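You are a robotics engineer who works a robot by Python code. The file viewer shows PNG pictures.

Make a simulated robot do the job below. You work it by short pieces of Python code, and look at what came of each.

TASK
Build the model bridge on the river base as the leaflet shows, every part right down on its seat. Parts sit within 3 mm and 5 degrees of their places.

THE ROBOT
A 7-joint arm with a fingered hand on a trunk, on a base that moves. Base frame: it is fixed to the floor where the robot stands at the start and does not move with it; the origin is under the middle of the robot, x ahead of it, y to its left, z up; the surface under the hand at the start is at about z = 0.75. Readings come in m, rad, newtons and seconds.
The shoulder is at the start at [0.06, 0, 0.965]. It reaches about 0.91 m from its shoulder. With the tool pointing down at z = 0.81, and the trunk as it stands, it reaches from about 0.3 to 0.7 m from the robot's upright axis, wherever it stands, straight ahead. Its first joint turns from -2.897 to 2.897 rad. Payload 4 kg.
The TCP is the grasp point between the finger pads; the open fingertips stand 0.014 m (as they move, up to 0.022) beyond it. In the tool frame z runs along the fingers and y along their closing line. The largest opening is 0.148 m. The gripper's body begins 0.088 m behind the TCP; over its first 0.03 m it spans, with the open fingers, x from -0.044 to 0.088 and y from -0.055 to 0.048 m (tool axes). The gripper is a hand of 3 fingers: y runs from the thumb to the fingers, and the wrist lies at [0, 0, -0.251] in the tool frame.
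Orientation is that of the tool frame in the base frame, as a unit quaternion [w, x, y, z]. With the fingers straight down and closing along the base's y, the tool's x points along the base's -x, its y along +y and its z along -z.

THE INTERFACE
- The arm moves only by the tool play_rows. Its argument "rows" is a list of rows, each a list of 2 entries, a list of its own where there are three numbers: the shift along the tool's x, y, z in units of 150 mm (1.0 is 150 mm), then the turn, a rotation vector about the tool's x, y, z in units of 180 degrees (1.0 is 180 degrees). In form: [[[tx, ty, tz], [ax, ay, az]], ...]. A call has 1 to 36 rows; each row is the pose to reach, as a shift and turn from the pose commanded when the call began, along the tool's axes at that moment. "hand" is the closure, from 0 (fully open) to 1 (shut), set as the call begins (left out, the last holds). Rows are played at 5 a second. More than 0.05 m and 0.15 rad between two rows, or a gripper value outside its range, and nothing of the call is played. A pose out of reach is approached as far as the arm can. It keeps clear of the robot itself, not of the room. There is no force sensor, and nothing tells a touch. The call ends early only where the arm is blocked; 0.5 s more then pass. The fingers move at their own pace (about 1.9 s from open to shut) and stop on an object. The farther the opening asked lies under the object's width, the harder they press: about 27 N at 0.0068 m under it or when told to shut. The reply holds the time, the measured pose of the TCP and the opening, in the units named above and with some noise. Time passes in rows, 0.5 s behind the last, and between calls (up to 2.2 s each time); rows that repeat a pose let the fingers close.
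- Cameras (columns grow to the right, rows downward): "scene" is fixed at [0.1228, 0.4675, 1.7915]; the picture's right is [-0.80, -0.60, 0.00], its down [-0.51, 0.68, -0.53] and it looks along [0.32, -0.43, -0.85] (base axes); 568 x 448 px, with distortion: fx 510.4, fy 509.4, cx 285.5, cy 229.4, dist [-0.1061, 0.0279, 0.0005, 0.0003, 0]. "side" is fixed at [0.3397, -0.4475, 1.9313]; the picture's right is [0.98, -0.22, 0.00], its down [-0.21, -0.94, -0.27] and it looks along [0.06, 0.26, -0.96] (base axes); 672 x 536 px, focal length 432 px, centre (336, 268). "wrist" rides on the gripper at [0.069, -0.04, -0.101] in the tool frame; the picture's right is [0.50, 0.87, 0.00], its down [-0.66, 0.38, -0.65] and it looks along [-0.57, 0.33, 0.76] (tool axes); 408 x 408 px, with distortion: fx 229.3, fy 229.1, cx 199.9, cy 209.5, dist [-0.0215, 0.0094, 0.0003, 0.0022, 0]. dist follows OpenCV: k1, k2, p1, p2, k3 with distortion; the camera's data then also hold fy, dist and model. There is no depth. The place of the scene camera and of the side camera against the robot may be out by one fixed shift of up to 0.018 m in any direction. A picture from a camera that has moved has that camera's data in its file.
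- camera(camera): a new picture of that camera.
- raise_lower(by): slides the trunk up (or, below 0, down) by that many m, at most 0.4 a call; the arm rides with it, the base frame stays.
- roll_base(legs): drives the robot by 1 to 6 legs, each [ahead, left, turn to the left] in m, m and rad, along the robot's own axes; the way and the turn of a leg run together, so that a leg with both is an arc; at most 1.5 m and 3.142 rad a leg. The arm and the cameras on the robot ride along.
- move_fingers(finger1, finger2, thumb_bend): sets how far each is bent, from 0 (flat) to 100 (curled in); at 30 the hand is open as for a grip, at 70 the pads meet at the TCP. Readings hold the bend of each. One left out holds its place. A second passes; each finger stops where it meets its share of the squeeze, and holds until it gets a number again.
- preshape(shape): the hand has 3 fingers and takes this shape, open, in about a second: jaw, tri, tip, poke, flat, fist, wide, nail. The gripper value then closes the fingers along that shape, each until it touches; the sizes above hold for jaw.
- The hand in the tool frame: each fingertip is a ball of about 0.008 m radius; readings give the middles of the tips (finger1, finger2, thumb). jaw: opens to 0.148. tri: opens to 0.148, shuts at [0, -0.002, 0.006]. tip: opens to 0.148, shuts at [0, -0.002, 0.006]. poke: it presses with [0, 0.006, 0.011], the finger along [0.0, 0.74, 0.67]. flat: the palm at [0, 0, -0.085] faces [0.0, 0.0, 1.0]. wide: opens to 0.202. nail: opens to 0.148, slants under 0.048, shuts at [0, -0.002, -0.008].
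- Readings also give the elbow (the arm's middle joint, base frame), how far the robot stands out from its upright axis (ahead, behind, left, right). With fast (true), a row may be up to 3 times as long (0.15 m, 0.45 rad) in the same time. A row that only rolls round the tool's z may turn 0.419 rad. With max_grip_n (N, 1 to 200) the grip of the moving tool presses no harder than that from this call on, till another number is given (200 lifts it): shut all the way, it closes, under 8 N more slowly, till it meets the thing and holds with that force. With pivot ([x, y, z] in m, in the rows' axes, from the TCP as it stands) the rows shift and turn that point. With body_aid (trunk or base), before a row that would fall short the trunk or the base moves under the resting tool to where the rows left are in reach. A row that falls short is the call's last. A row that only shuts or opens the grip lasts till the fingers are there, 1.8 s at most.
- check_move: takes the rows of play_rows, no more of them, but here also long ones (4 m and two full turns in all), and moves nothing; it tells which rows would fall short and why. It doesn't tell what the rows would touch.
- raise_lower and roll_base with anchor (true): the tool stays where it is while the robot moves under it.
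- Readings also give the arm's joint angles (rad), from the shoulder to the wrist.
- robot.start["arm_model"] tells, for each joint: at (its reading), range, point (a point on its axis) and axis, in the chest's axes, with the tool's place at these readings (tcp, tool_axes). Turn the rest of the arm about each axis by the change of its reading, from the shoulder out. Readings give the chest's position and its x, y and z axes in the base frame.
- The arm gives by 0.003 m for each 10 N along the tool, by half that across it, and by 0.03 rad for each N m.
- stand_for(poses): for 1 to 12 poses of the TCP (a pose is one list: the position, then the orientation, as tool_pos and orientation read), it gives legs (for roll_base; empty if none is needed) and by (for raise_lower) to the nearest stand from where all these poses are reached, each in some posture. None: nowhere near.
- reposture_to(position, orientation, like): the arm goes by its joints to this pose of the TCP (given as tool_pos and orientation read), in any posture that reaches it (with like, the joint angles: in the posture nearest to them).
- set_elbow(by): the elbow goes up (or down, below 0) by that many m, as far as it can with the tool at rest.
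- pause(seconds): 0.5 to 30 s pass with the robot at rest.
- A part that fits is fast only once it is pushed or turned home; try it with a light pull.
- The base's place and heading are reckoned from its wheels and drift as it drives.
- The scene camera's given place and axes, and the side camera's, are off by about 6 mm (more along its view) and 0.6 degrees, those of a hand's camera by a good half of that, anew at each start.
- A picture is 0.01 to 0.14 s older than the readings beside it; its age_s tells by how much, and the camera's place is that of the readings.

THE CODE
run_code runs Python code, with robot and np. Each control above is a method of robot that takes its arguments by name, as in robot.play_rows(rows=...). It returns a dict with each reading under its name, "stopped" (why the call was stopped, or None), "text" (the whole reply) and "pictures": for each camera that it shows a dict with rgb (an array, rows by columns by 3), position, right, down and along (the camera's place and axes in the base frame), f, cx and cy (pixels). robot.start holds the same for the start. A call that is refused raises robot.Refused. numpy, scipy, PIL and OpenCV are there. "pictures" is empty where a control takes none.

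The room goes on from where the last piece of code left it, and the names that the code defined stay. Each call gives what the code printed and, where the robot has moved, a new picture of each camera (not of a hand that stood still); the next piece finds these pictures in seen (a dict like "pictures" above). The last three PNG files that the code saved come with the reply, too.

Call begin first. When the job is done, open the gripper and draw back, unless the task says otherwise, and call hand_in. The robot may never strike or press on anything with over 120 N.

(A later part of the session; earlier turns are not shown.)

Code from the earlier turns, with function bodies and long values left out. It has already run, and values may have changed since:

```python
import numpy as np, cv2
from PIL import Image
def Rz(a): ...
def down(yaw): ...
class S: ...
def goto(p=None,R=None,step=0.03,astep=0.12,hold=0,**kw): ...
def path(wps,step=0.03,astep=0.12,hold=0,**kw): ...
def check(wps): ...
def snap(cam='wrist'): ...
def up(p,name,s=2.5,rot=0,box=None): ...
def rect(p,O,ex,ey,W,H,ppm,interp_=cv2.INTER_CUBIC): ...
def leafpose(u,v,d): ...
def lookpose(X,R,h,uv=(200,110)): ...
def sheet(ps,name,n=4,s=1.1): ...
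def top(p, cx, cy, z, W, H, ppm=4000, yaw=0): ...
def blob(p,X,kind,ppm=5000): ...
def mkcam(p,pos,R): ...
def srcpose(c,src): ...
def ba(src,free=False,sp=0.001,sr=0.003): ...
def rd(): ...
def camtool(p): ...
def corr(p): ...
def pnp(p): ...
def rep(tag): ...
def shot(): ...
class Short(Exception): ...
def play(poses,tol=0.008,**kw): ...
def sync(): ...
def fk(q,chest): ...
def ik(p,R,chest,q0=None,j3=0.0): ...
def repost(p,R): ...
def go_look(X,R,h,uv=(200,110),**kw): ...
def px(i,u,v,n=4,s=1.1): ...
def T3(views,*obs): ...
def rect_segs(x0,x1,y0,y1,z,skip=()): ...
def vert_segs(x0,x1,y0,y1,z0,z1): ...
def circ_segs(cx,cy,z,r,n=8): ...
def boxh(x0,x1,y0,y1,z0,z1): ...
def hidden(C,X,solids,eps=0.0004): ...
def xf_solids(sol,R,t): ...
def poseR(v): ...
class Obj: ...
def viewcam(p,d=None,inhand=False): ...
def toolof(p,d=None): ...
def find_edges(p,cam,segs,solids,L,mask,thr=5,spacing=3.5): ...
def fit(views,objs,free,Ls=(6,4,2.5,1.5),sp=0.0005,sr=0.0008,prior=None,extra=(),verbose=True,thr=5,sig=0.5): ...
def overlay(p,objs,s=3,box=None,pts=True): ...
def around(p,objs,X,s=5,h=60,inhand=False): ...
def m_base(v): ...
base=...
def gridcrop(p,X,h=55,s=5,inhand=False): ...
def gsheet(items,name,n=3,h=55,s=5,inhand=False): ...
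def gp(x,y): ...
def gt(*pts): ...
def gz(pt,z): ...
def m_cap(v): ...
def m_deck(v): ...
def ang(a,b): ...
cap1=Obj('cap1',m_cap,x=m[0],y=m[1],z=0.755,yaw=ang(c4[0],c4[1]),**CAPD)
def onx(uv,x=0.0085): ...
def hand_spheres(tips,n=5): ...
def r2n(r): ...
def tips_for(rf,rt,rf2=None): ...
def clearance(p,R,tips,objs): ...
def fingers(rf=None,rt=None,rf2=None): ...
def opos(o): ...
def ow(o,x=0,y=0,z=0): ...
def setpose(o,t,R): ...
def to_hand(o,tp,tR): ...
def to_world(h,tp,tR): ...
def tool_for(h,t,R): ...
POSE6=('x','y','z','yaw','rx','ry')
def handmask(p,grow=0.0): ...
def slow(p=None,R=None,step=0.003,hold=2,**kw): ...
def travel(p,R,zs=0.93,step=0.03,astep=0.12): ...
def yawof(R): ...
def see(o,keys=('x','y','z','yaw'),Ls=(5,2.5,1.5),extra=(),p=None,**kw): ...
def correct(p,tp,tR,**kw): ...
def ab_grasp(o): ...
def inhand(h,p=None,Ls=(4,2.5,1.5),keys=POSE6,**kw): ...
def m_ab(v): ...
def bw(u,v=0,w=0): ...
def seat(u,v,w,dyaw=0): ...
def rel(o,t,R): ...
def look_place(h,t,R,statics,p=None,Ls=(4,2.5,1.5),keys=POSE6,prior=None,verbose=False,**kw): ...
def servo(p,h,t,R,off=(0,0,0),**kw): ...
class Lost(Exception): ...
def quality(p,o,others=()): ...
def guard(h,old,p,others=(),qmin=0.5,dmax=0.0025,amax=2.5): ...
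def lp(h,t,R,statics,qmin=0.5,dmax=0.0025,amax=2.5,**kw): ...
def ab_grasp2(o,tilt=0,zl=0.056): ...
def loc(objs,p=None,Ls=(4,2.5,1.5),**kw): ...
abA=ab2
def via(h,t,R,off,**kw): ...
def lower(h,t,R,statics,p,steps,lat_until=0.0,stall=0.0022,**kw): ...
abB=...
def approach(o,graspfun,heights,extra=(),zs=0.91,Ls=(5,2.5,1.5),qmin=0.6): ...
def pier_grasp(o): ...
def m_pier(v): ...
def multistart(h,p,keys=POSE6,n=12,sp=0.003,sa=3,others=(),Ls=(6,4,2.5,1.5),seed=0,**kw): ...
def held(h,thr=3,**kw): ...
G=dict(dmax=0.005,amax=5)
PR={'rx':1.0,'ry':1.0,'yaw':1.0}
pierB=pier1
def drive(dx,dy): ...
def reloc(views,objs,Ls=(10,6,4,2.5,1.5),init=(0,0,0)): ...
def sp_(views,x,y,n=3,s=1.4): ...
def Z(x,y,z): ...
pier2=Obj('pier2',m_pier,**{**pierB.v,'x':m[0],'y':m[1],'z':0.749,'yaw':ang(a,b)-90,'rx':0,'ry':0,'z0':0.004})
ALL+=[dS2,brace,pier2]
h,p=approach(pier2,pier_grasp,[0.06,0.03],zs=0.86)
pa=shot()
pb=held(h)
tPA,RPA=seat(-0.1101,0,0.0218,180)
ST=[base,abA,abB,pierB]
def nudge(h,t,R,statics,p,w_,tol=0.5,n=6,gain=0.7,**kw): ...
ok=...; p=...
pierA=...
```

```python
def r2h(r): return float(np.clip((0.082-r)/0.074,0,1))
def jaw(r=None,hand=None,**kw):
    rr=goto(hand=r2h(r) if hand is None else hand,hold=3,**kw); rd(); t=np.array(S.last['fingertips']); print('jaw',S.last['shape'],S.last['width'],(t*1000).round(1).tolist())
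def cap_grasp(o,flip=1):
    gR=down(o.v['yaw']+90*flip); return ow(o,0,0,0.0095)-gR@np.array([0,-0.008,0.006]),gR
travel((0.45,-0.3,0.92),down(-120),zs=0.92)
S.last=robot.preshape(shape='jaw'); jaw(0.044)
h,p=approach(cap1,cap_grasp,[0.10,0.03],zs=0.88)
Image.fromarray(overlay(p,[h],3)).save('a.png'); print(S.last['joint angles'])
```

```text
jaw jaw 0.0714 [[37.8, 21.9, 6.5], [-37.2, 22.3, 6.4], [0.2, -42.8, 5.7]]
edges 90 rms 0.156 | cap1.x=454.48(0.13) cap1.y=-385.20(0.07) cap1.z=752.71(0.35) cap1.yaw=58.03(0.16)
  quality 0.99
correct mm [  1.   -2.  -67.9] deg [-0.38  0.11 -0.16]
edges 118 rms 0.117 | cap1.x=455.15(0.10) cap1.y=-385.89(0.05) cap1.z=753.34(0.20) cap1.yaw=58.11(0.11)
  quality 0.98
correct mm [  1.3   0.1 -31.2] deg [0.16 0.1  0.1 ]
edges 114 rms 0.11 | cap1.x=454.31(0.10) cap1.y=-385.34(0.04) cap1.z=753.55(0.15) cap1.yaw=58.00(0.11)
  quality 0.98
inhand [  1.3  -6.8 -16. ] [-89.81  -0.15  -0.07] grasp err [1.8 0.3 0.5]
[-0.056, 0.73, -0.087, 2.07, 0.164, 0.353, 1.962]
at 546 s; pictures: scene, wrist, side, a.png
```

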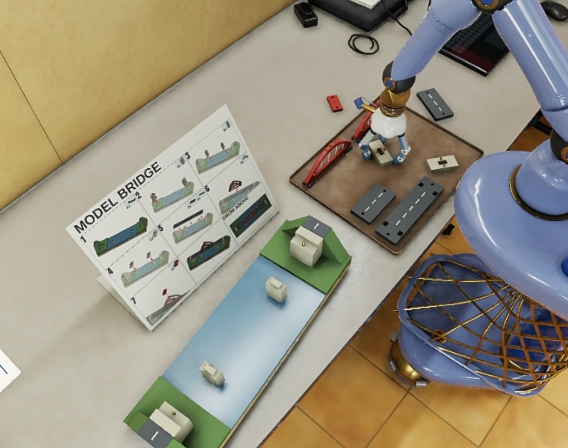

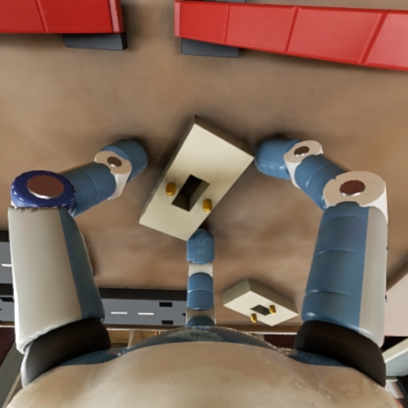

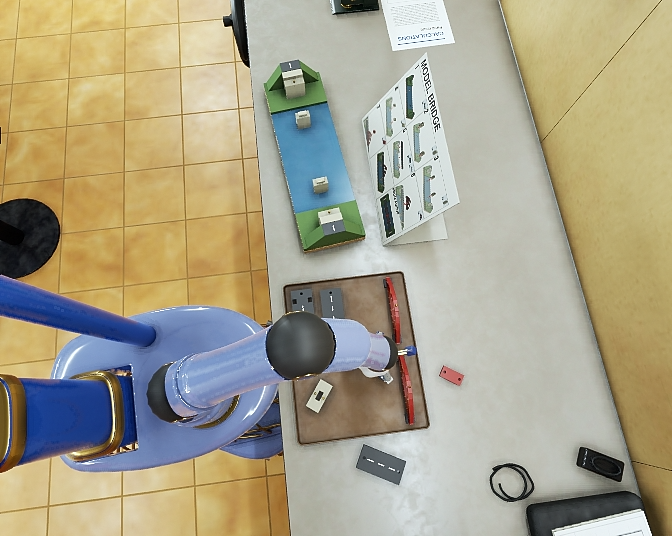

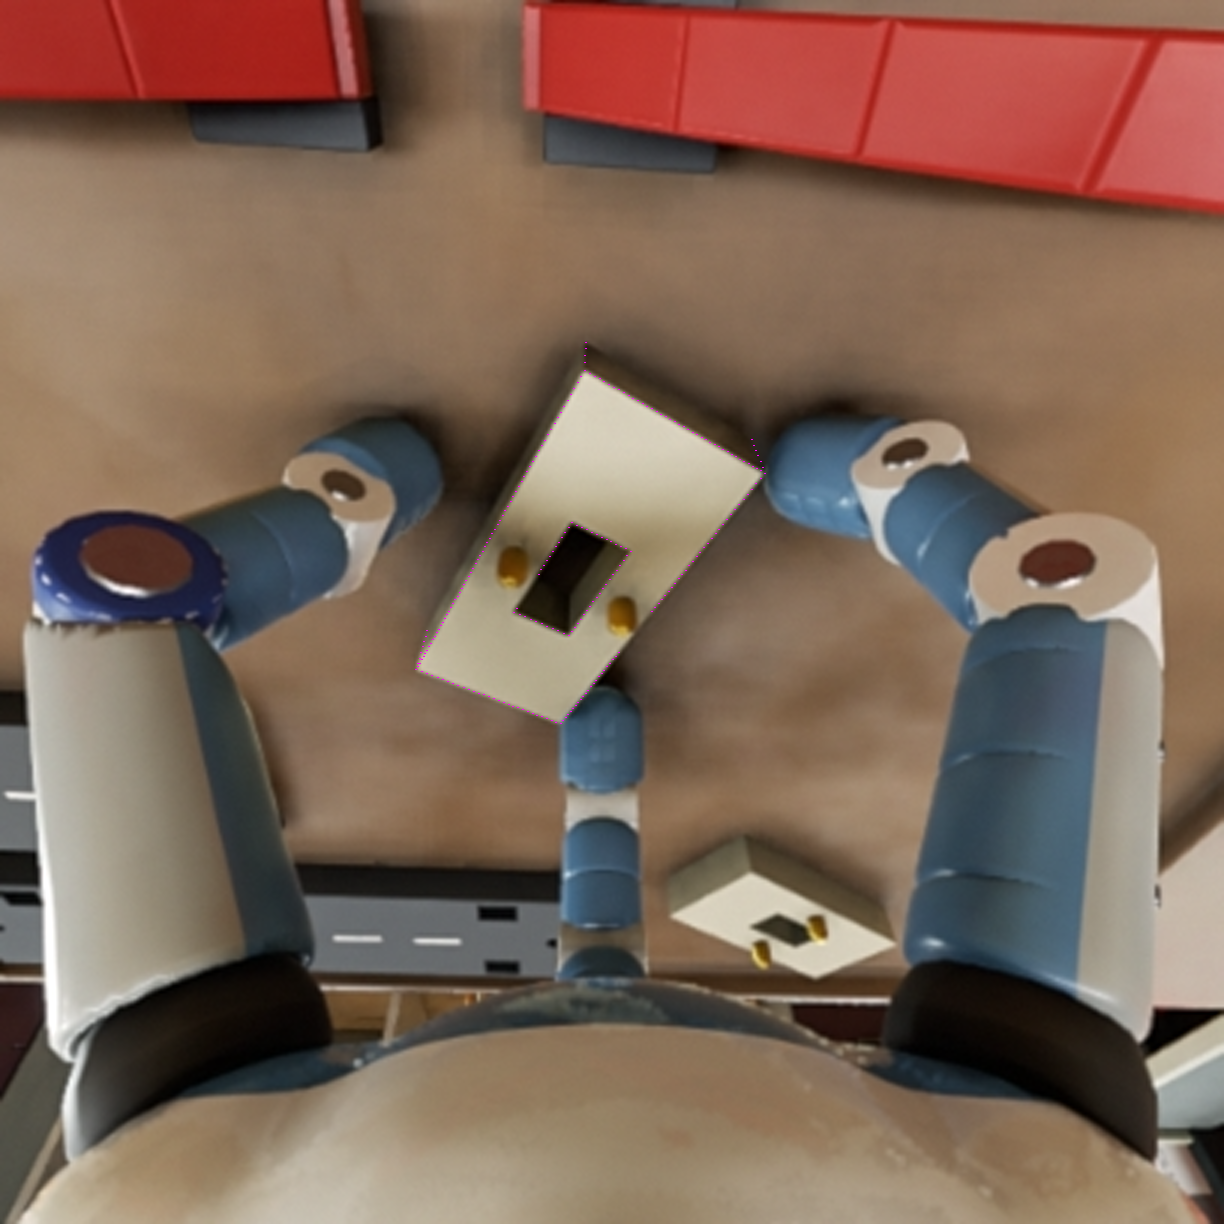

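```python
jaw(hand=1.0,max_grip_n=20); pa=shot(); multistart(h,pa,thr=3,n=4)
slow(S.p+[0,0,0.010],step=0.002); pb=shot(); multistart(h,pb,thr=3,n=4)
S.last=robot.pause(seconds=2); pb=held(h); print(S.last['fingertips'])
sheet([overlay(x,[h],5,(120,100,300,270)) for x in(pa,pb)],'a.png',2,1)
```

```text
jaw jaw 0.0416 [[8.5, 14.2, -0.8], [-7.6, 14.4, -1.6], [0.3, -32.0, 6.2]]
edges 99 rms 0.133 | cap1H.x=1.67(0.26) cap1H.y=-8.80(0.17) cap1H.z=-13.99(0.35) cap1H.yaw=-90.22(0.11) cap1H.rx=-0.55(0.30) cap1H.ry=4.56(0.51)
quality 0.97
edges 98 rms 0.156 | cap1H.x=1.51(0.27) cap1H.y=-8.90(0.17) cap1H.z=-14.19(0.36) cap1H.yaw=-90.18(0.12) cap1H.rx=-1.67(0.30) cap1H.ry=4.26(0.49)
quality 0.95
edges 98 rms 0.146 | cap1H.x=1.46(0.27) cap1H.y=-9.05(0.17) cap1H.z=-14.14(0.36) cap1H.yaw=-90.14(0.12) cap1H.rx=-1.60(0.30) cap1H.ry=4.29(0.49)
  fit quality 0.95 shift 0.2 mm 0.1 deg
[[0.0085, 0.0142, -0.0008], [-0.0077, 0.0144, -0.0003], [0.0003, -0.032, 0.0062]]
at 553 s; pictures: scene, wrist, side, a.png
```

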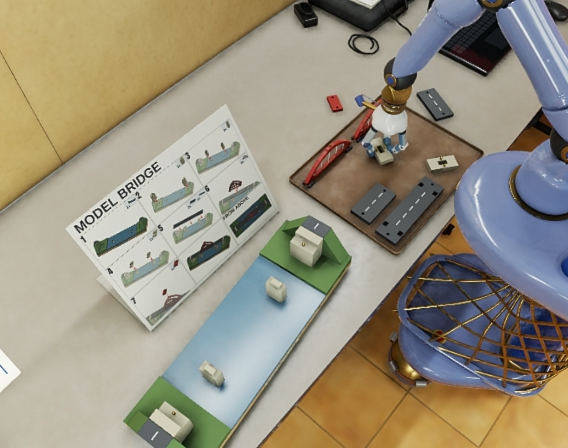

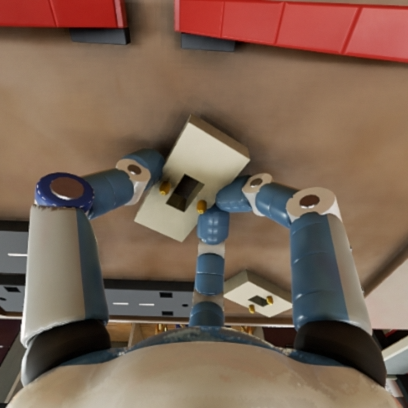

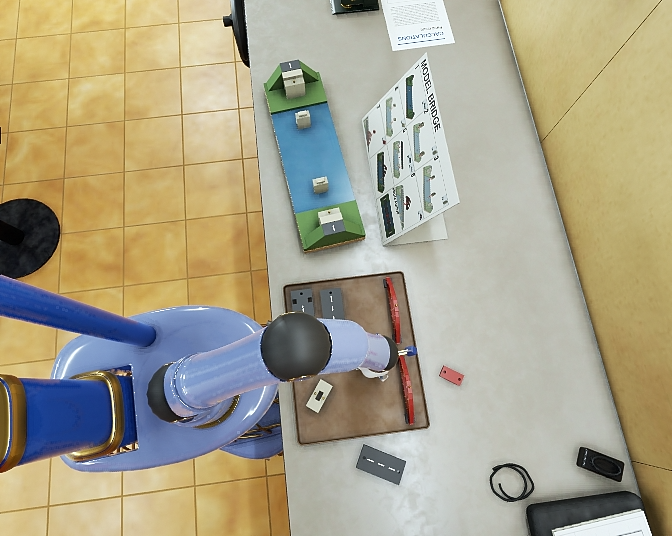

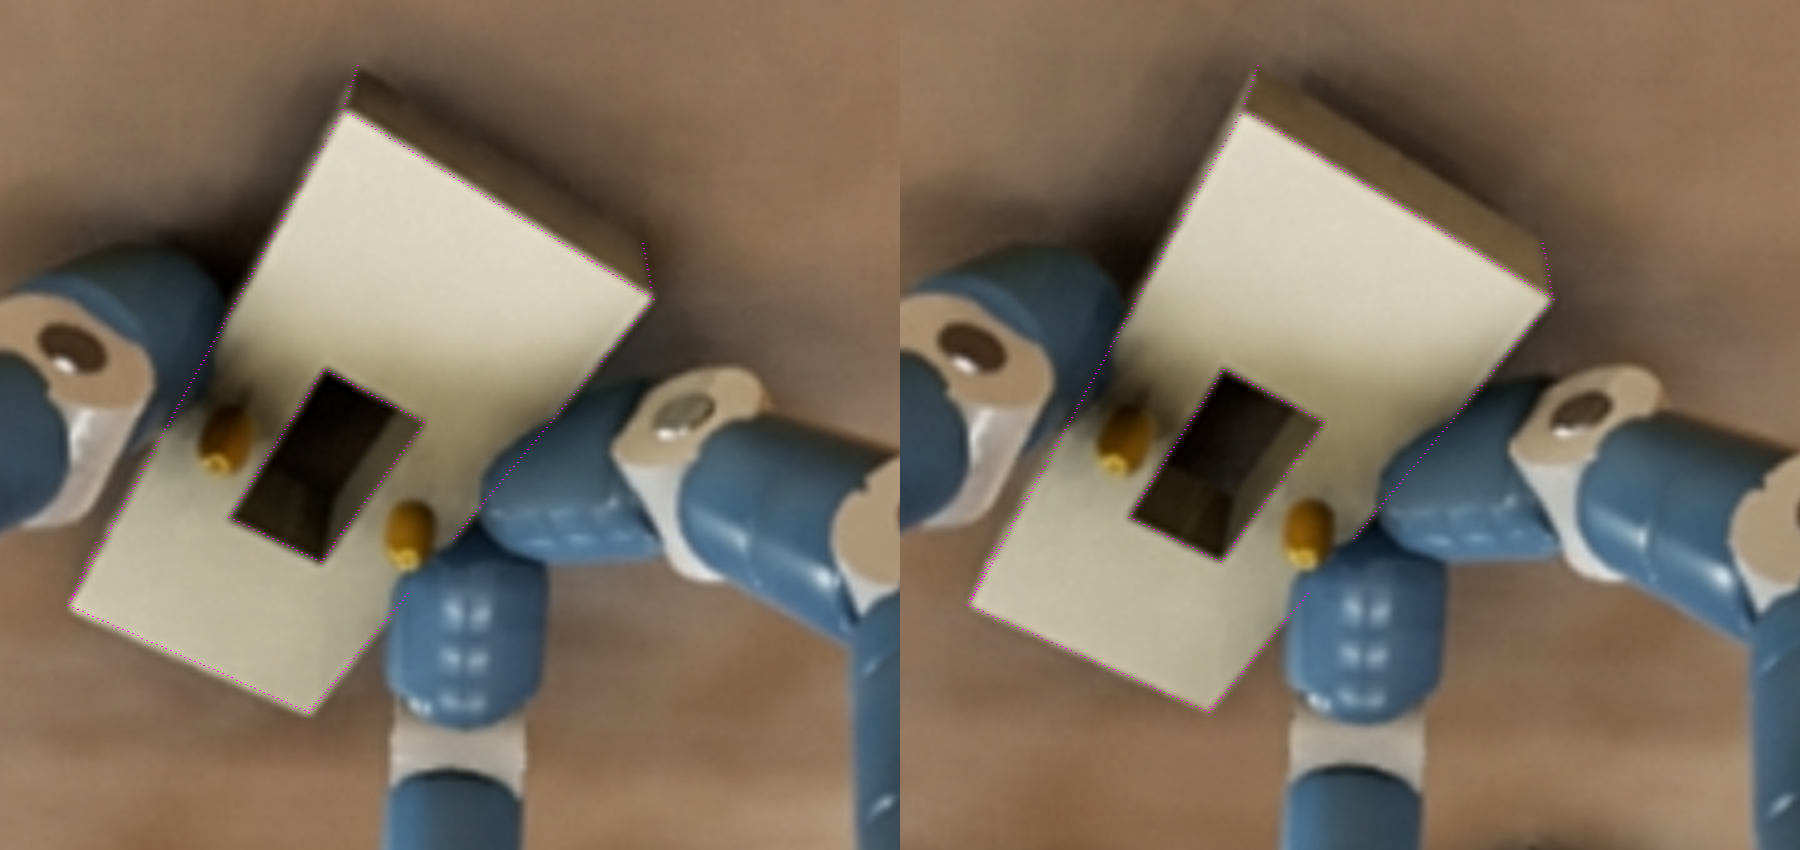

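```python
slow(S.p+[0,0,-0.0095],step=0.002)
jaw(0.044)
slow(S.p+[0,0,0.03],step=0.005)
p=see(cap1,prior={'z':0.0005}); print(quality(p,cap1)); cap1.v['z']=0.7531
def cap_grasp(o,flip=1):
    gR=down(o.v['yaw']+90*flip); return ow(o,0,0,0.009)-gR@np.array([0,-0.0085,0.006]),gR
h,p=approach(cap1,cap_grasp,[0.03],zs=0.79)
fingers(0.031,0.038); pa=shot(); multistart(h,pa,thr=3,n=3)
fingers(None,0.020); pa=shot(); multistart(h,pa,thr=3,n=3); print(S.last['fingertips'])
sheet([overlay(x,[h],5,(120,100,300,270)) for x in(pa,)],'a.png',1,1)
```

```text
jaw jaw 0.0724 [[37.1, 21.9, 6.2], [-38.0, 22.7, 6.0], [0.1, -43.6, 6.9]]
edges 117 rms 0.188 | cap1.x=456.30(0.11) cap1.y=-382.32(0.05) cap1.z=752.47(0.21) cap1.yaw=58.02(0.11)
0.923728813559322
edges 118 rms 0.128 | cap1.x=456.04(0.10) cap1.y=-383.17(0.05) cap1.z=752.19(0.20) cap1.yaw=58.04(0.11)
  quality 0.97
correct mm [ -0.2  -1.4 -28.3] deg [-0.12 -0.25  0.11]
edges 130 rms 0.124 | cap1.x=455.68(0.09) cap1.y=-382.66(0.04) cap1.z=752.83(0.14) cap1.yaw=58.08(0.10)
  quality 0.97
inhand [ -0.5  -8.3 -16.3] [-89.88   0.25   0.18] grasp err [-0.4  0.5  1.2]
fingers r mm [32.3 34.3 38.9] z [5.9 5.7 6.2] bend [57.0, 56.0, 53.0] w 0.047 []
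edges 114 rms 0.12 | cap1H.x=-0.50(0.21) cap1H.y=-9.55(0.18) cap1H.z=-16.39(0.30) cap1H.yaw=-88.44(0.11) cap1H.rx=0.25(0.27) cap1H.ry=0.39(0.51)
quality 0.97
fingers r mm [34.2 34.7 25.8] z [5.9 5.9 6.5] bend [56.0, 55.0, 61.0] w 0.0378 []
edges 71 rms 0.123 | cap1H.x=-1.33(0.55) cap1H.y=-7.87(0.43) cap1H.z=-16.12(0.80) cap1H.yaw=-84.98(0.55) cap1H.rx=-0.79(0.64) cap1H.ry=-0.29(1.12)
quality 0.54
[[0.029, 0.0182, 0.0059], [-0.026, 0.023, 0.0059], [0.0003, -0.0258, 0.0065]]
at 565 s; pictures: scene, wrist, side, a.png
```

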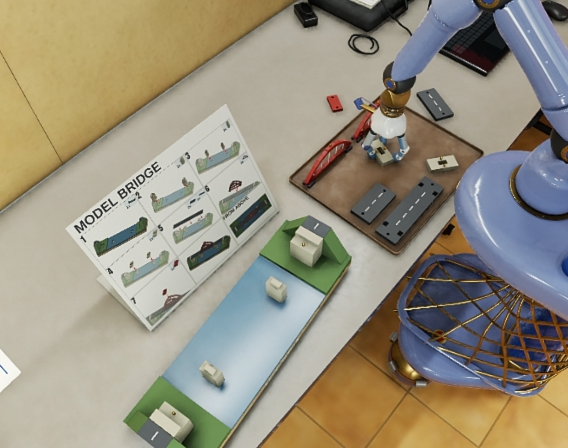

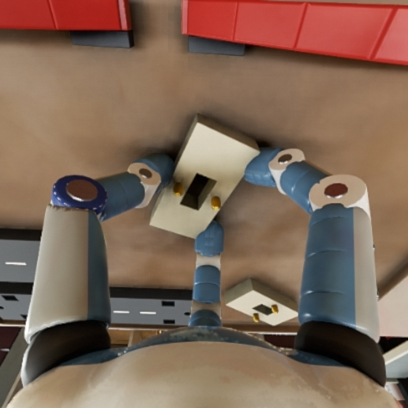

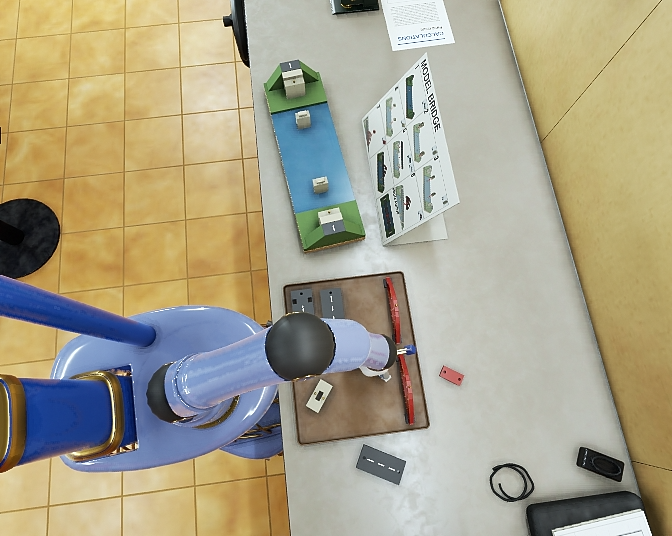

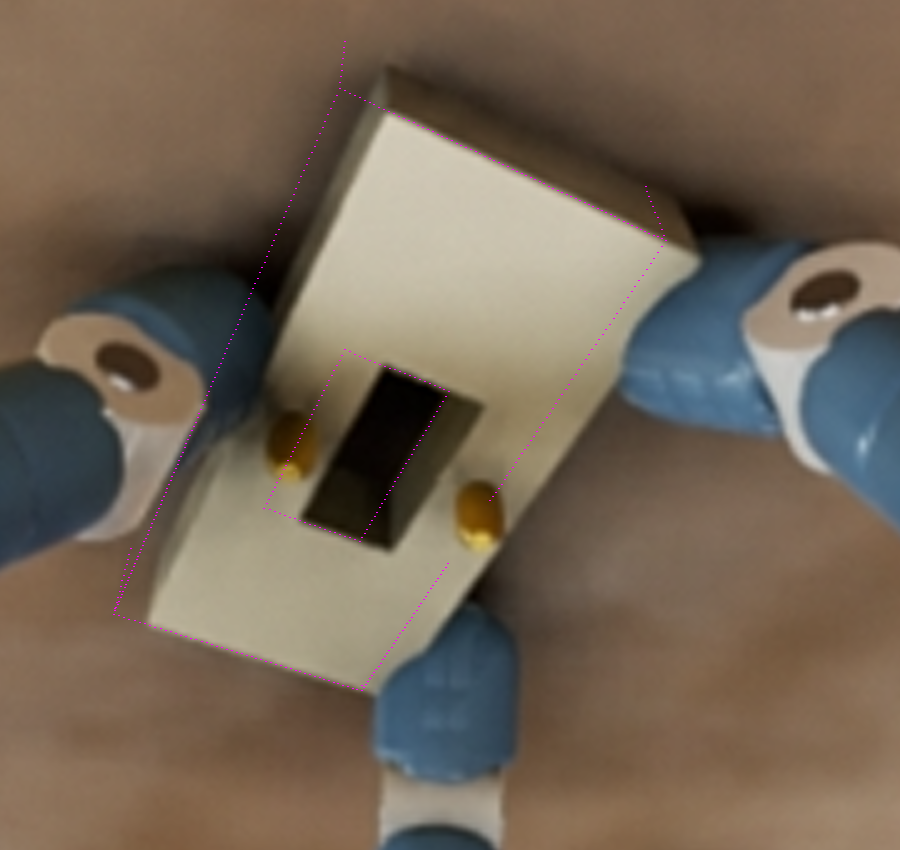

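```python
h.v.update(y=-0.0025); multistart(h,pa,thr=3,n=4)
slow(S.p+[0,0,0.010],step=0.002); pb=shot(); multistart(h,pb,thr=3,n=3)
p0=S.p.copy()
path([(p0+[0,0,0.012],None),(p0+[-0.012,0.0,0.012],None),(p0+[0.0,0,0.0],None),(p0+[0,0,0.012],None)],step=0.015,hold=8)
h.v['bottom']=1; pb=held(h); print(S.last['fingertips'])
fit([pb],[h],[(h,k) for k in POSE6+('h',)],Ls=(2,1.5),thr=3)
sheet([overlay(x,[h],5,(120,100,300,270)) for x in(pa,pb)],'a.png',2,1)
```

```text
edges 99 rms 0.116 | cap1H.x=-1.49(0.23) cap1H.y=-3.24(0.20) cap1H.z=-16.47(0.32) cap1H.yaw=-85.31(0.12) cap1H.rx=-0.55(0.28) cap1H.ry=-0.63(0.50)
quality 0.99
edges 95 rms 0.129 | cap1H.x=-1.59(0.25) cap1H.y=-2.81(0.22) cap1H.z=-16.66(0.35) cap1H.yaw=-84.82(0.13) cap1H.rx=-0.46(0.32) cap1H.ry=-1.30(0.52)
quality 0.97
edges 130 rms 0.134 | cap1H.x=-1.36(0.13) cap1H.y=-2.72(0.09) cap1H.z=-16.96(0.21) cap1H.yaw=-84.81(0.11) cap1H.rx=-0.21(0.21) cap1H.ry=-1.30(0.33)
  fit quality 0.95 shift 0.4 mm 0.3 deg
[[0.0287, 0.0188, 0.0065], [-0.0265, 0.0236, 0.0075], [-0.0001, -0.0252, 0.0065]]
edges 130 rms 0.126 | cap1H.x=-1.59(0.24) cap1H.y=-2.86(0.15) cap1H.z=-16.15(0.73) cap1H.yaw=-84.79(0.11) cap1H.rx=-0.46(0.30) cap1H.ry=-1.56(0.39) cap1H.h=13.48(0.44)
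at 569 s; pictures: scene, wrist, side, a.png
```

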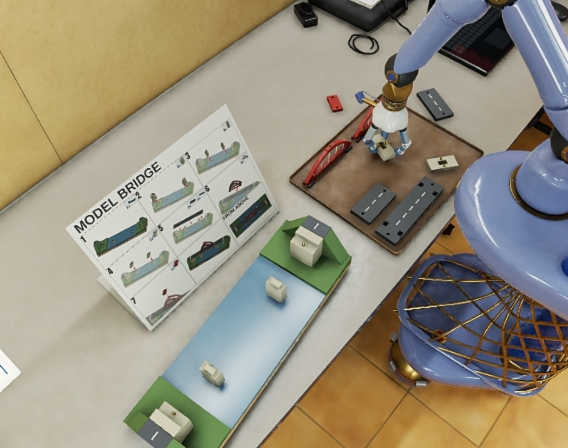

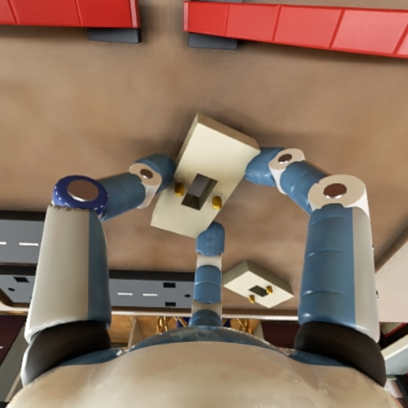

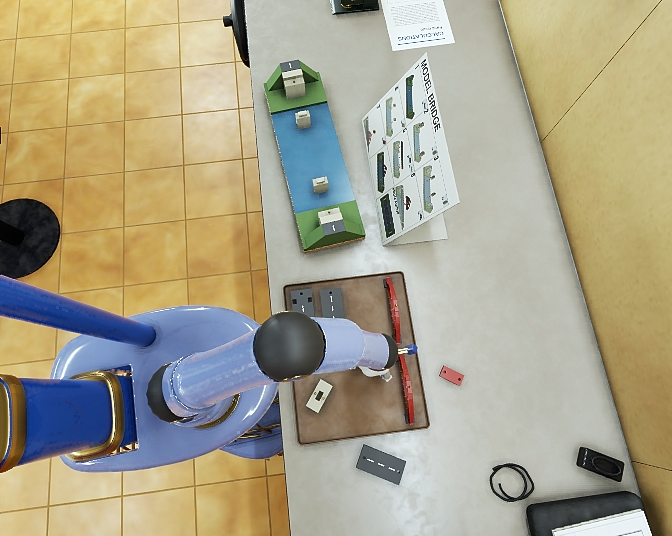

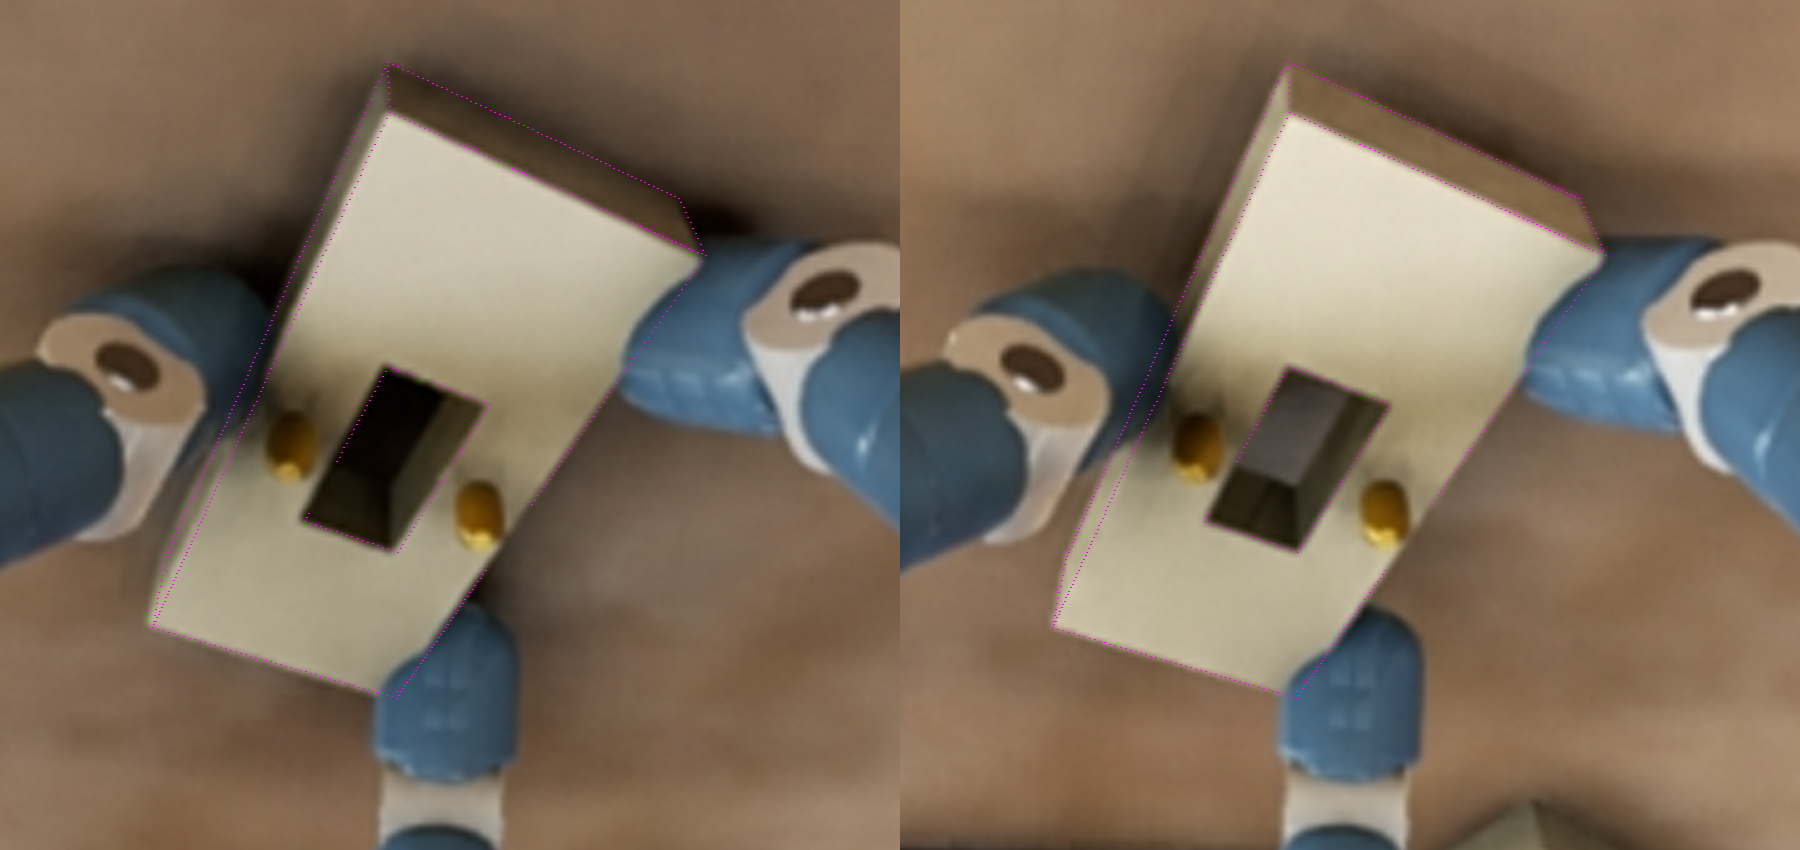

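```python
h.v['h']=0.014; inhand(h,pb,thr=3); ALL.remove(cap1)
def capseat(pier,dy):
    t=ow(pier,0,0,0.062); return t,Rz(pier.v['yaw']+dy)
for dy in(0,180):
    t_,R_=capseat(pierA,dy); print(dy,yawof(tool_for(h,t_,R_)[1]))
dy=min((0,180),key=lambda d_:abs((yawof(tool_for(h,*capseat(pierA,d_))[1])-180+180)%360-180))
tC,RC=capseat(pierA,dy); ST=[pierA,base,abA,abB,pierB]
goto(np.r_[S.p[:2],0.905],step=0.012,hold=1); held(h)
via(h,tC,RC,(0,0,0.055),step=0.018,astep=0.08); print(S.last['joint angles'])
p=lp(h,tC,RC,ST,thr=3)
for off in [(0,0,0.025),(0,0,0.016)]:
    servo(p,h,tC,RC,off,step=0.003); p=lp(h,tC,RC,ST,thr=3)
Image.fromarray(overlay(p,[h,pierA,base],5,(90,50,310,270))).save('a.png')
```

```text
edges 130 rms 0.134 | cap1H.x=-1.36(0.13) cap1H.y=-2.72(0.09) cap1H.z=-16.96(0.21) cap1H.yaw=-84.81(0.11) cap1H.rx=-0.21(0.21) cap1H.ry=-1.30(0.33)
0 -3.455778252047143
180 176.54422174795286
edges 129 rms 0.139 | cap1H.x=-1.34(0.16) cap1H.y=-2.71(0.10) cap1H.z=-16.99(0.24) cap1H.yaw=-84.80(0.11) cap1H.rx=-0.13(0.23) cap1H.ry=-1.38(0.35)
  fit quality 0.95 shift 0.0 mm 0.1 deg
[-0.925, 1.004, 0.038, 0.935, -0.047, 1.223, 2.592]
part-seat u,v,w mm [ 0.57 -0.3  52.04] rot [-0.11  0.25  0.19] | inhand [ -1.4  -2.5 -17.1] [-84.22  -0.21  -0.79] | d [ 0.3 -1.6 -0.3] cmd-true [-0.2 -0.7  2.9]
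  fit quality 0.86 shift 0.3 mm 0.8 deg
correct mm [ -0.2  -0.6 -27. ] deg [ 0.24  0.12 -0.19]
part-seat u,v,w mm [-1.13  1.8  26.73] rot [-0.26  0.64  0.5 ] | inhand [ -1.4  -2.4 -17.2] [-84.16  -0.27  -0.58] | d [0.4 0.  0.5] cmd-true [1.6 0.3 1. ]
  fit quality 0.90 shift 0.2 mm 0.2 deg
correct mm [  1.8   1.  -10.7] deg [ 0.63  0.28 -0.5 ]
part-seat u,v,w mm [ 0.14 -0.07 17.26] rot [ 0.33 -0.79 -0.1 ] | inhand [ -1.4  -2.6 -17. ] [-84.21  -0.32  -1.2 ] | d [-0.6 -0.4  0.1] cmd-true [ 1.5  0.4 -0. ]
  fit quality 0.90 shift 0.3 mm 0.6 deg
at 582 s; pictures: scene, wrist, side, a.png
```

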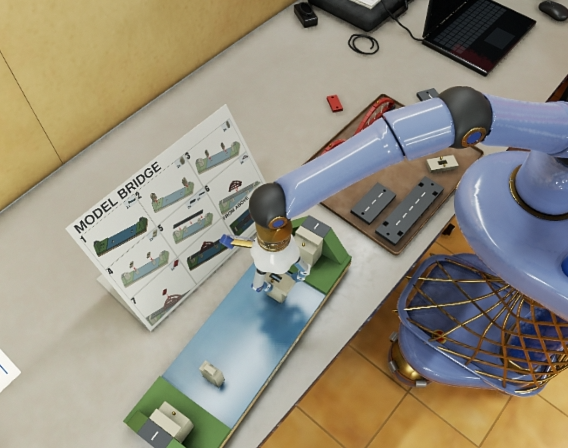

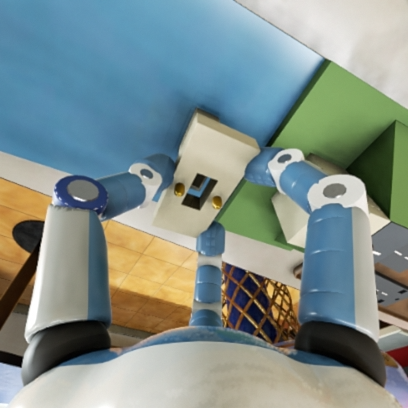

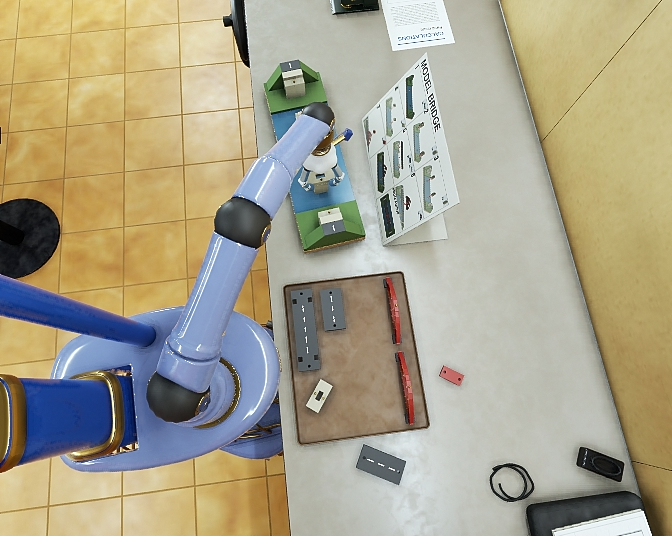

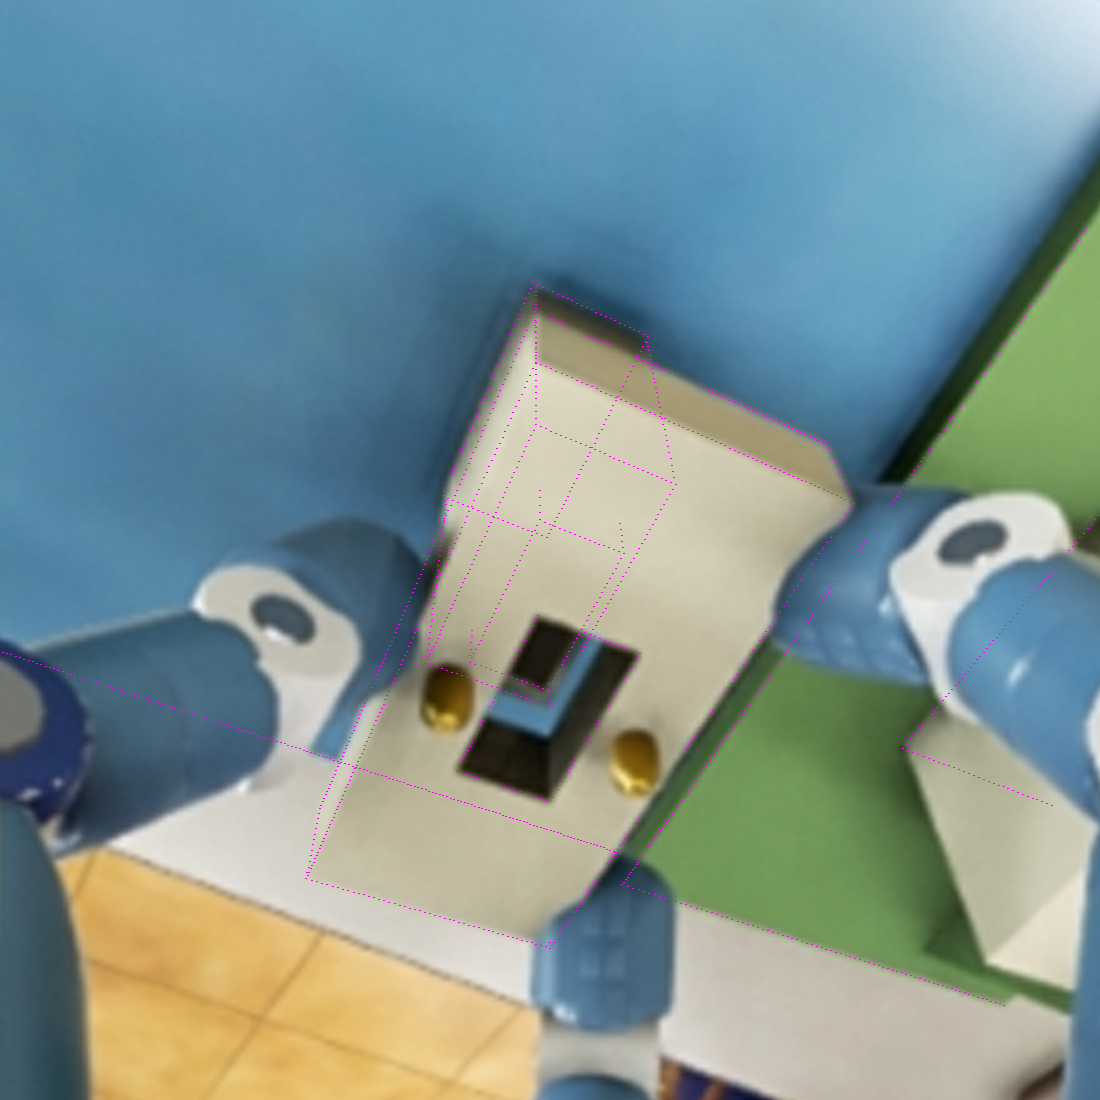

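```python
p,ok=nudge(h,tC,RC,ST,p,0.013,thr=3)
if ok: p,ok=lower(h,tC,RC,ST,p,[0.011,0.009,0.007],0.0095,thr=3,**G)
if ok: p,ok=lower(h,tC,RC,ST,p,[0.004,0.002,0.0,-0.0015],0.1,thr=3,stall=0.003,**G)
Image.fromarray(overlay(p,[h,pierA],5,(90,50,310,270))).save('a.png')
```

```text
part-seat u,v,w mm [ 1.08 -0.9  15.02] rot [ 0.24 -1.05 -0.18] | inhand [ -1.5  -2.7 -16.9] [-84.15  -0.34  -1.32] | d [-1.  -0.1  0.7] cmd-true [ 0.7 -0.6 -0.6]
  fit quality 0.90 shift 0.2 mm 0.1 deg
part-seat u,v,w mm [ 0.7  -0.19 13.64] rot [ 0.25 -1.09 -0.21] | inhand [ -1.5  -2.7 -16.9] [-84.16  -0.33  -1.32] | d [-0.6  0.1 -0.5] cmd-true [ 0.8 -0.9 -0.7]
  fit quality 0.88 shift 0.0 mm 0.0 deg
part-seat u,v,w mm [-1.2   0.89 12.04] rot [ 0.23 -1.17 -0.25] | inhand [ -1.5  -2.7 -16.9] [-84.17  -0.33  -1.36] | d [0.  0.  0.5] cmd-true [1.7 0.5 0.5]
  fit quality 0.93 shift 0.0 mm 0.0 deg
part-seat u,v,w mm [ 0.07 -0.73 13.19] rot [ 0.3  -0.99 -0.36] | inhand [ -1.5  -2.6 -17. ] [-84.23  -0.33  -1.14] | d [ 0.2 -1.4  0.8] cmd-true [ 0.7 -0.  -0.1]
  fit quality 0.89 shift 0.1 mm 0.2 deg
part-seat u,v,w mm [-0.22  0.06 12.71] rot [ 0.29 -0.99 -0.31] | inhand [ -1.5  -2.6 -16.9] [-84.2   -0.33  -1.16] | d [-0.3  0.  -0.1] cmd-true [1.  0.2 0.3]
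  fit quality 0.91 shift 0.0 mm 0.0 deg
part-seat u,v,w mm [ 0.45 -0.3  11.01] rot [ 0.24 -1.2  -0.26] | inhand [ -1.5  -2.7 -16.8] [-84.14  -0.36  -1.35] | d [-0.5 -0.2  0.2] cmd-true [ 0.7 -0.2  0.4]
  fit quality 0.90 shift 0.1 mm 0.2 deg
part-seat u,v,w mm [-0.11 -0.31  8.3 ] rot [ 0.28 -0.88 -0.05] | inhand [ -1.5  -2.7 -16.8] [-84.17  -0.35  -1.29] | d [-0.1 -0.3 -0.8] cmd-true [ 0.5 -0.   1.1]
  fit quality 0.90 shift 0.0 mm 0.1 deg
part-seat u,v,w mm [0.38 0.24 6.55] rot [ 0.28 -1.37 -0.21] | inhand [ -1.5  -2.8 -16.8] [-84.05  -0.36  -1.5 ] | d [-0.3 -0.8 -0. ] cmd-true [ 1.1 -0.4  0.9]
  fit quality 0.99 shift 0.1 mm 0.2 deg
part-seat u,v,w mm [0.68 0.24 4.18] rot [ 0.27 -0.97 -0.26] | inhand [ -1.5  -2.6 -17. ] [-84.18  -0.35  -1.18] | d [-0.8 -0.4 -0.1] cmd-true [ 1.  -0.8  0.5]
  fit quality 0.94 shift 0.2 mm 0.3 deg
part-seat u,v,w mm [-0.03  0.31  2.21] rot [ 0.25 -0.95  0.09] | inhand [ -1.5  -2.7 -16.8] [-84.05  -0.36  -1.38] | d [-0.4 -0.9  0.1] cmd-true [ 1.1 -0.1  0.6]
  fit quality 0.98 shift 0.2 mm 0.2 deg
part-seat u,v,w mm [1.08 0.81 0.07] rot [ 0.27 -0.93 -0.09] | inhand [ -1.4  -2.6 -17. ] [-84.21  -0.31  -1.33] | d [0.4 0.3 0.6] cmd-true [ 1.6 -1.2  0.6]
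  fit quality 0.95 shift 0.2 mm 0.2 deg
part-seat u,v,w mm [-0.13  0.72  0.19] rot [ 0.14 -0.81 -0.18] | inhand [ -1.5  -2.6 -16.8] [-84.07  -0.41  -0.99] | d [-0.6 -0.5 -0.2] cmd-true [ 1.6 -0.1 -0.8]
  fit quality 0.96 shift 0.2 mm 0.4 deg
at 593 s; pictures: scene, wrist, side, a.png
```

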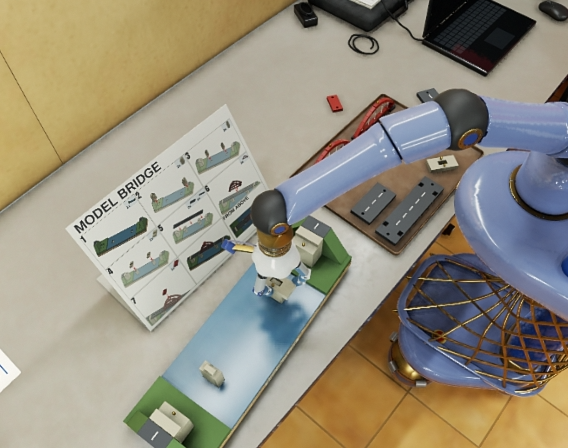

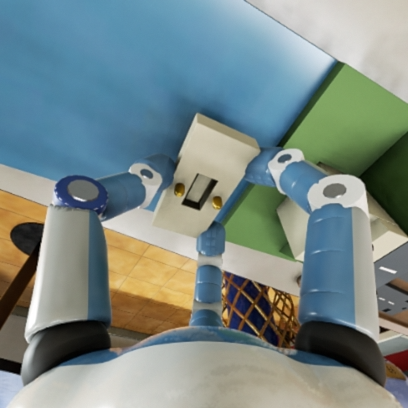

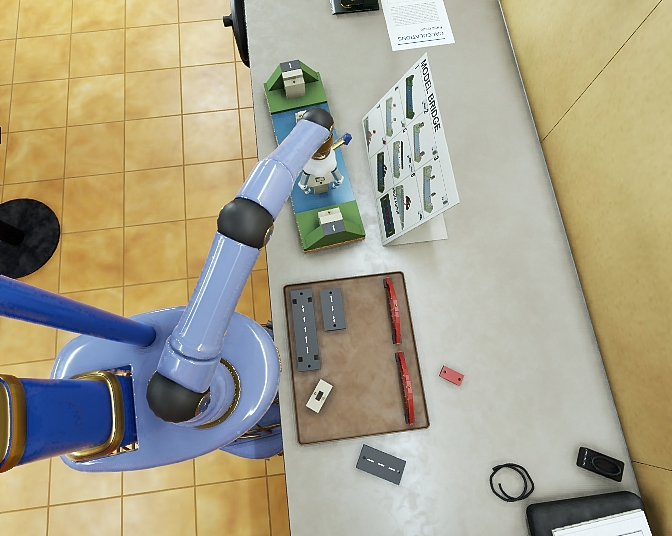

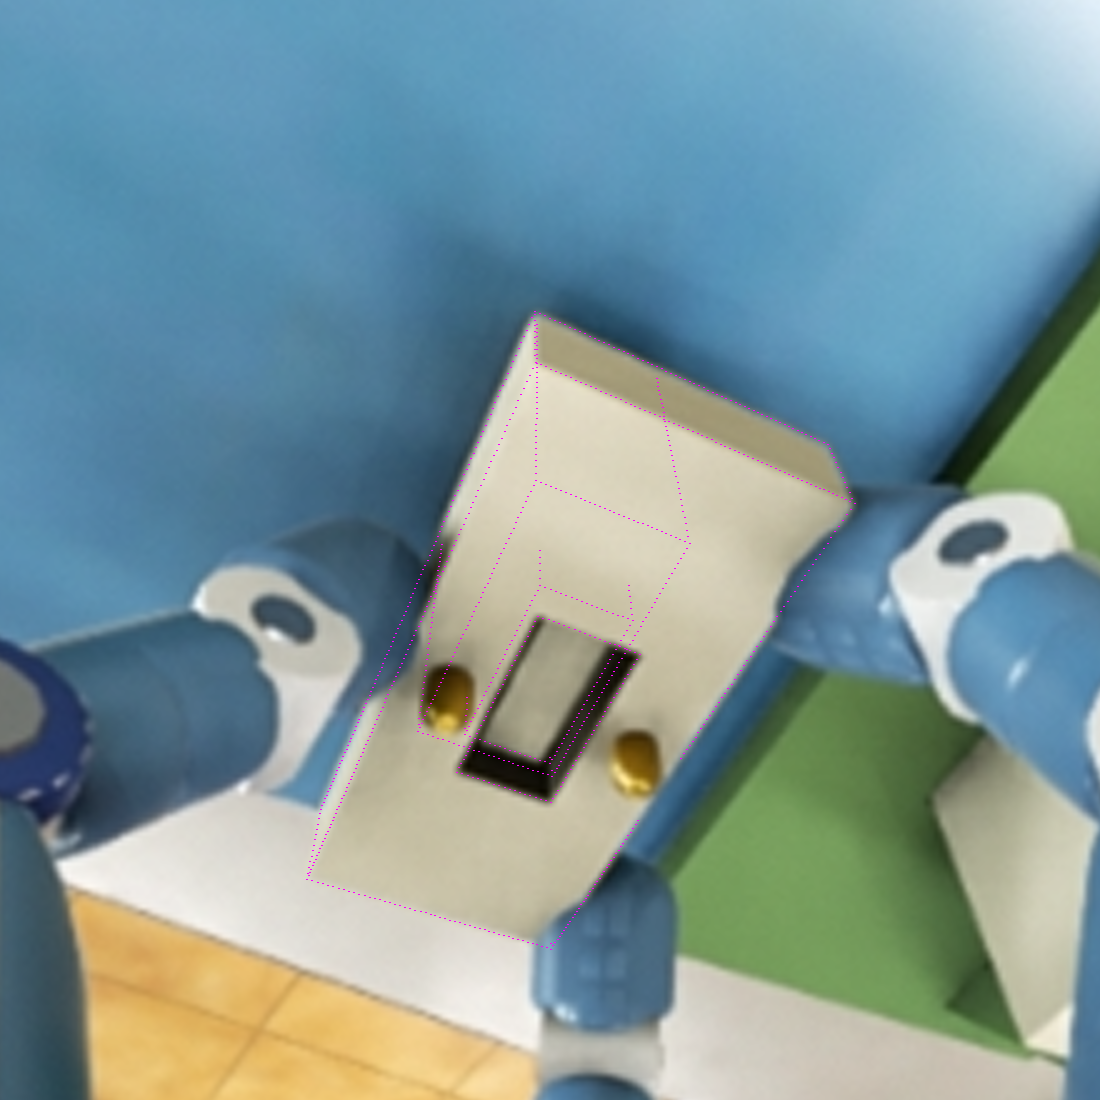

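```python
def ease(stages,h=None,t=None,R=None,ST=None):
    for rf,rt in stages:
        fingers(rf,rt)
        if h is not None:
            try: look_place(h,t,R,ST,thr=3,Ls=(6,4,2.5,1.5))
            except Exception as e: print(e)
slow(S.p+[0,0,0.001],step=0.001)
ease([(0.036,0.0265),(0.041,0.029),(0.047,0.040)],h,tC,RC,ST)
capA=cap1; capA.name='capA'; setpose(capA,tC,RC); ALL.append(capA)
slow(S.p+[0,0,0.04],step=0.004); fingers(0.075,0.075)
V1=[go_look(bw(-0.11,0,0.097),down(yaw),0.90,uv=(200,150)) for yaw in(-170,-100,-30)]
fit(V1,[capA,pierA,base,abA],[(capA,k) for k in POSE6],Ls=(4,2.5,1.5),sp=0.001,thr=3); print(rel(capA,*seat(-0.1101,0,0.0834,0 if abs(capA.v['yaw']-92)<20 else 180)),[quality(v,capA,[base]) for v in V1])
sheet([around(v,[capA],bw(-0.11,0,0.09),4,70) for v in V1],'a.png',3,1)
```

```text
fingers r mm [37.  37.9 25.9] z [6.3 5.4 5.3] bend [54.0, 54.0, 59.0] w 0.0406 []
part-seat u,v,w mm [-0.26 -9.2  10.46] rot [-6.17  5.74  3.83] | inhand [-10.9  -3.   -7. ] [-79.77  -6.62   5.8 ] | d [-0.4 -0.3 -0. ] cmd-true [ 1.1 -0.5 -0.4]
fingers r mm [41.6 42.1 30.2] z [6.  6.9 6.8] bend [52.0, 52.0, 58.0] w 0.0472 []
part-seat u,v,w mm [ 0.95 -6.66  2.49] rot [3.95 1.58 3.15] | inhand [ -8.3  -3.8 -15. ] [-80.85   3.37   1.26] | d [-0.5  0.   0.1] cmd-true [ 1.1 -0.7 -0.4]
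fingers r mm [48.  48.3 41.8] z [6.  5.2 6.4] bend [48.0, 48.0, 52.0] w 0.0625 []
part-seat u,v,w mm [ 1.41 -8.09  2.57] rot [7.5  0.03 1.97] | inhand [ -9.7  -4.3 -14.8] [-81.97   6.87  -0.37] | d [-0.4  0.1 -0. ] cmd-true [ 1.  -0.7 -0.3]
fingers r mm [75.6 75.8 77.1] z [6.  5.7 5.8] bend [33.0, 33.0, 34.0] w 0.1174 []
edges 1149 rms 0.185 | capA.x=422.36(0.24) capA.y=111.18(0.22) capA.z=836.38(0.28) capA.yaw=93.83(0.20) capA.rx=7.39(0.50) capA.ry=1.36(0.78)
(array([-0.2227,  2.826 ,  2.9796]), array([7.3692, 1.4911, 2.131 ])) [0.5779816513761468, 0.3584905660377358, 0.5370370370370371]
at 610 s; pictures: scene, wrist, side, a.png
```

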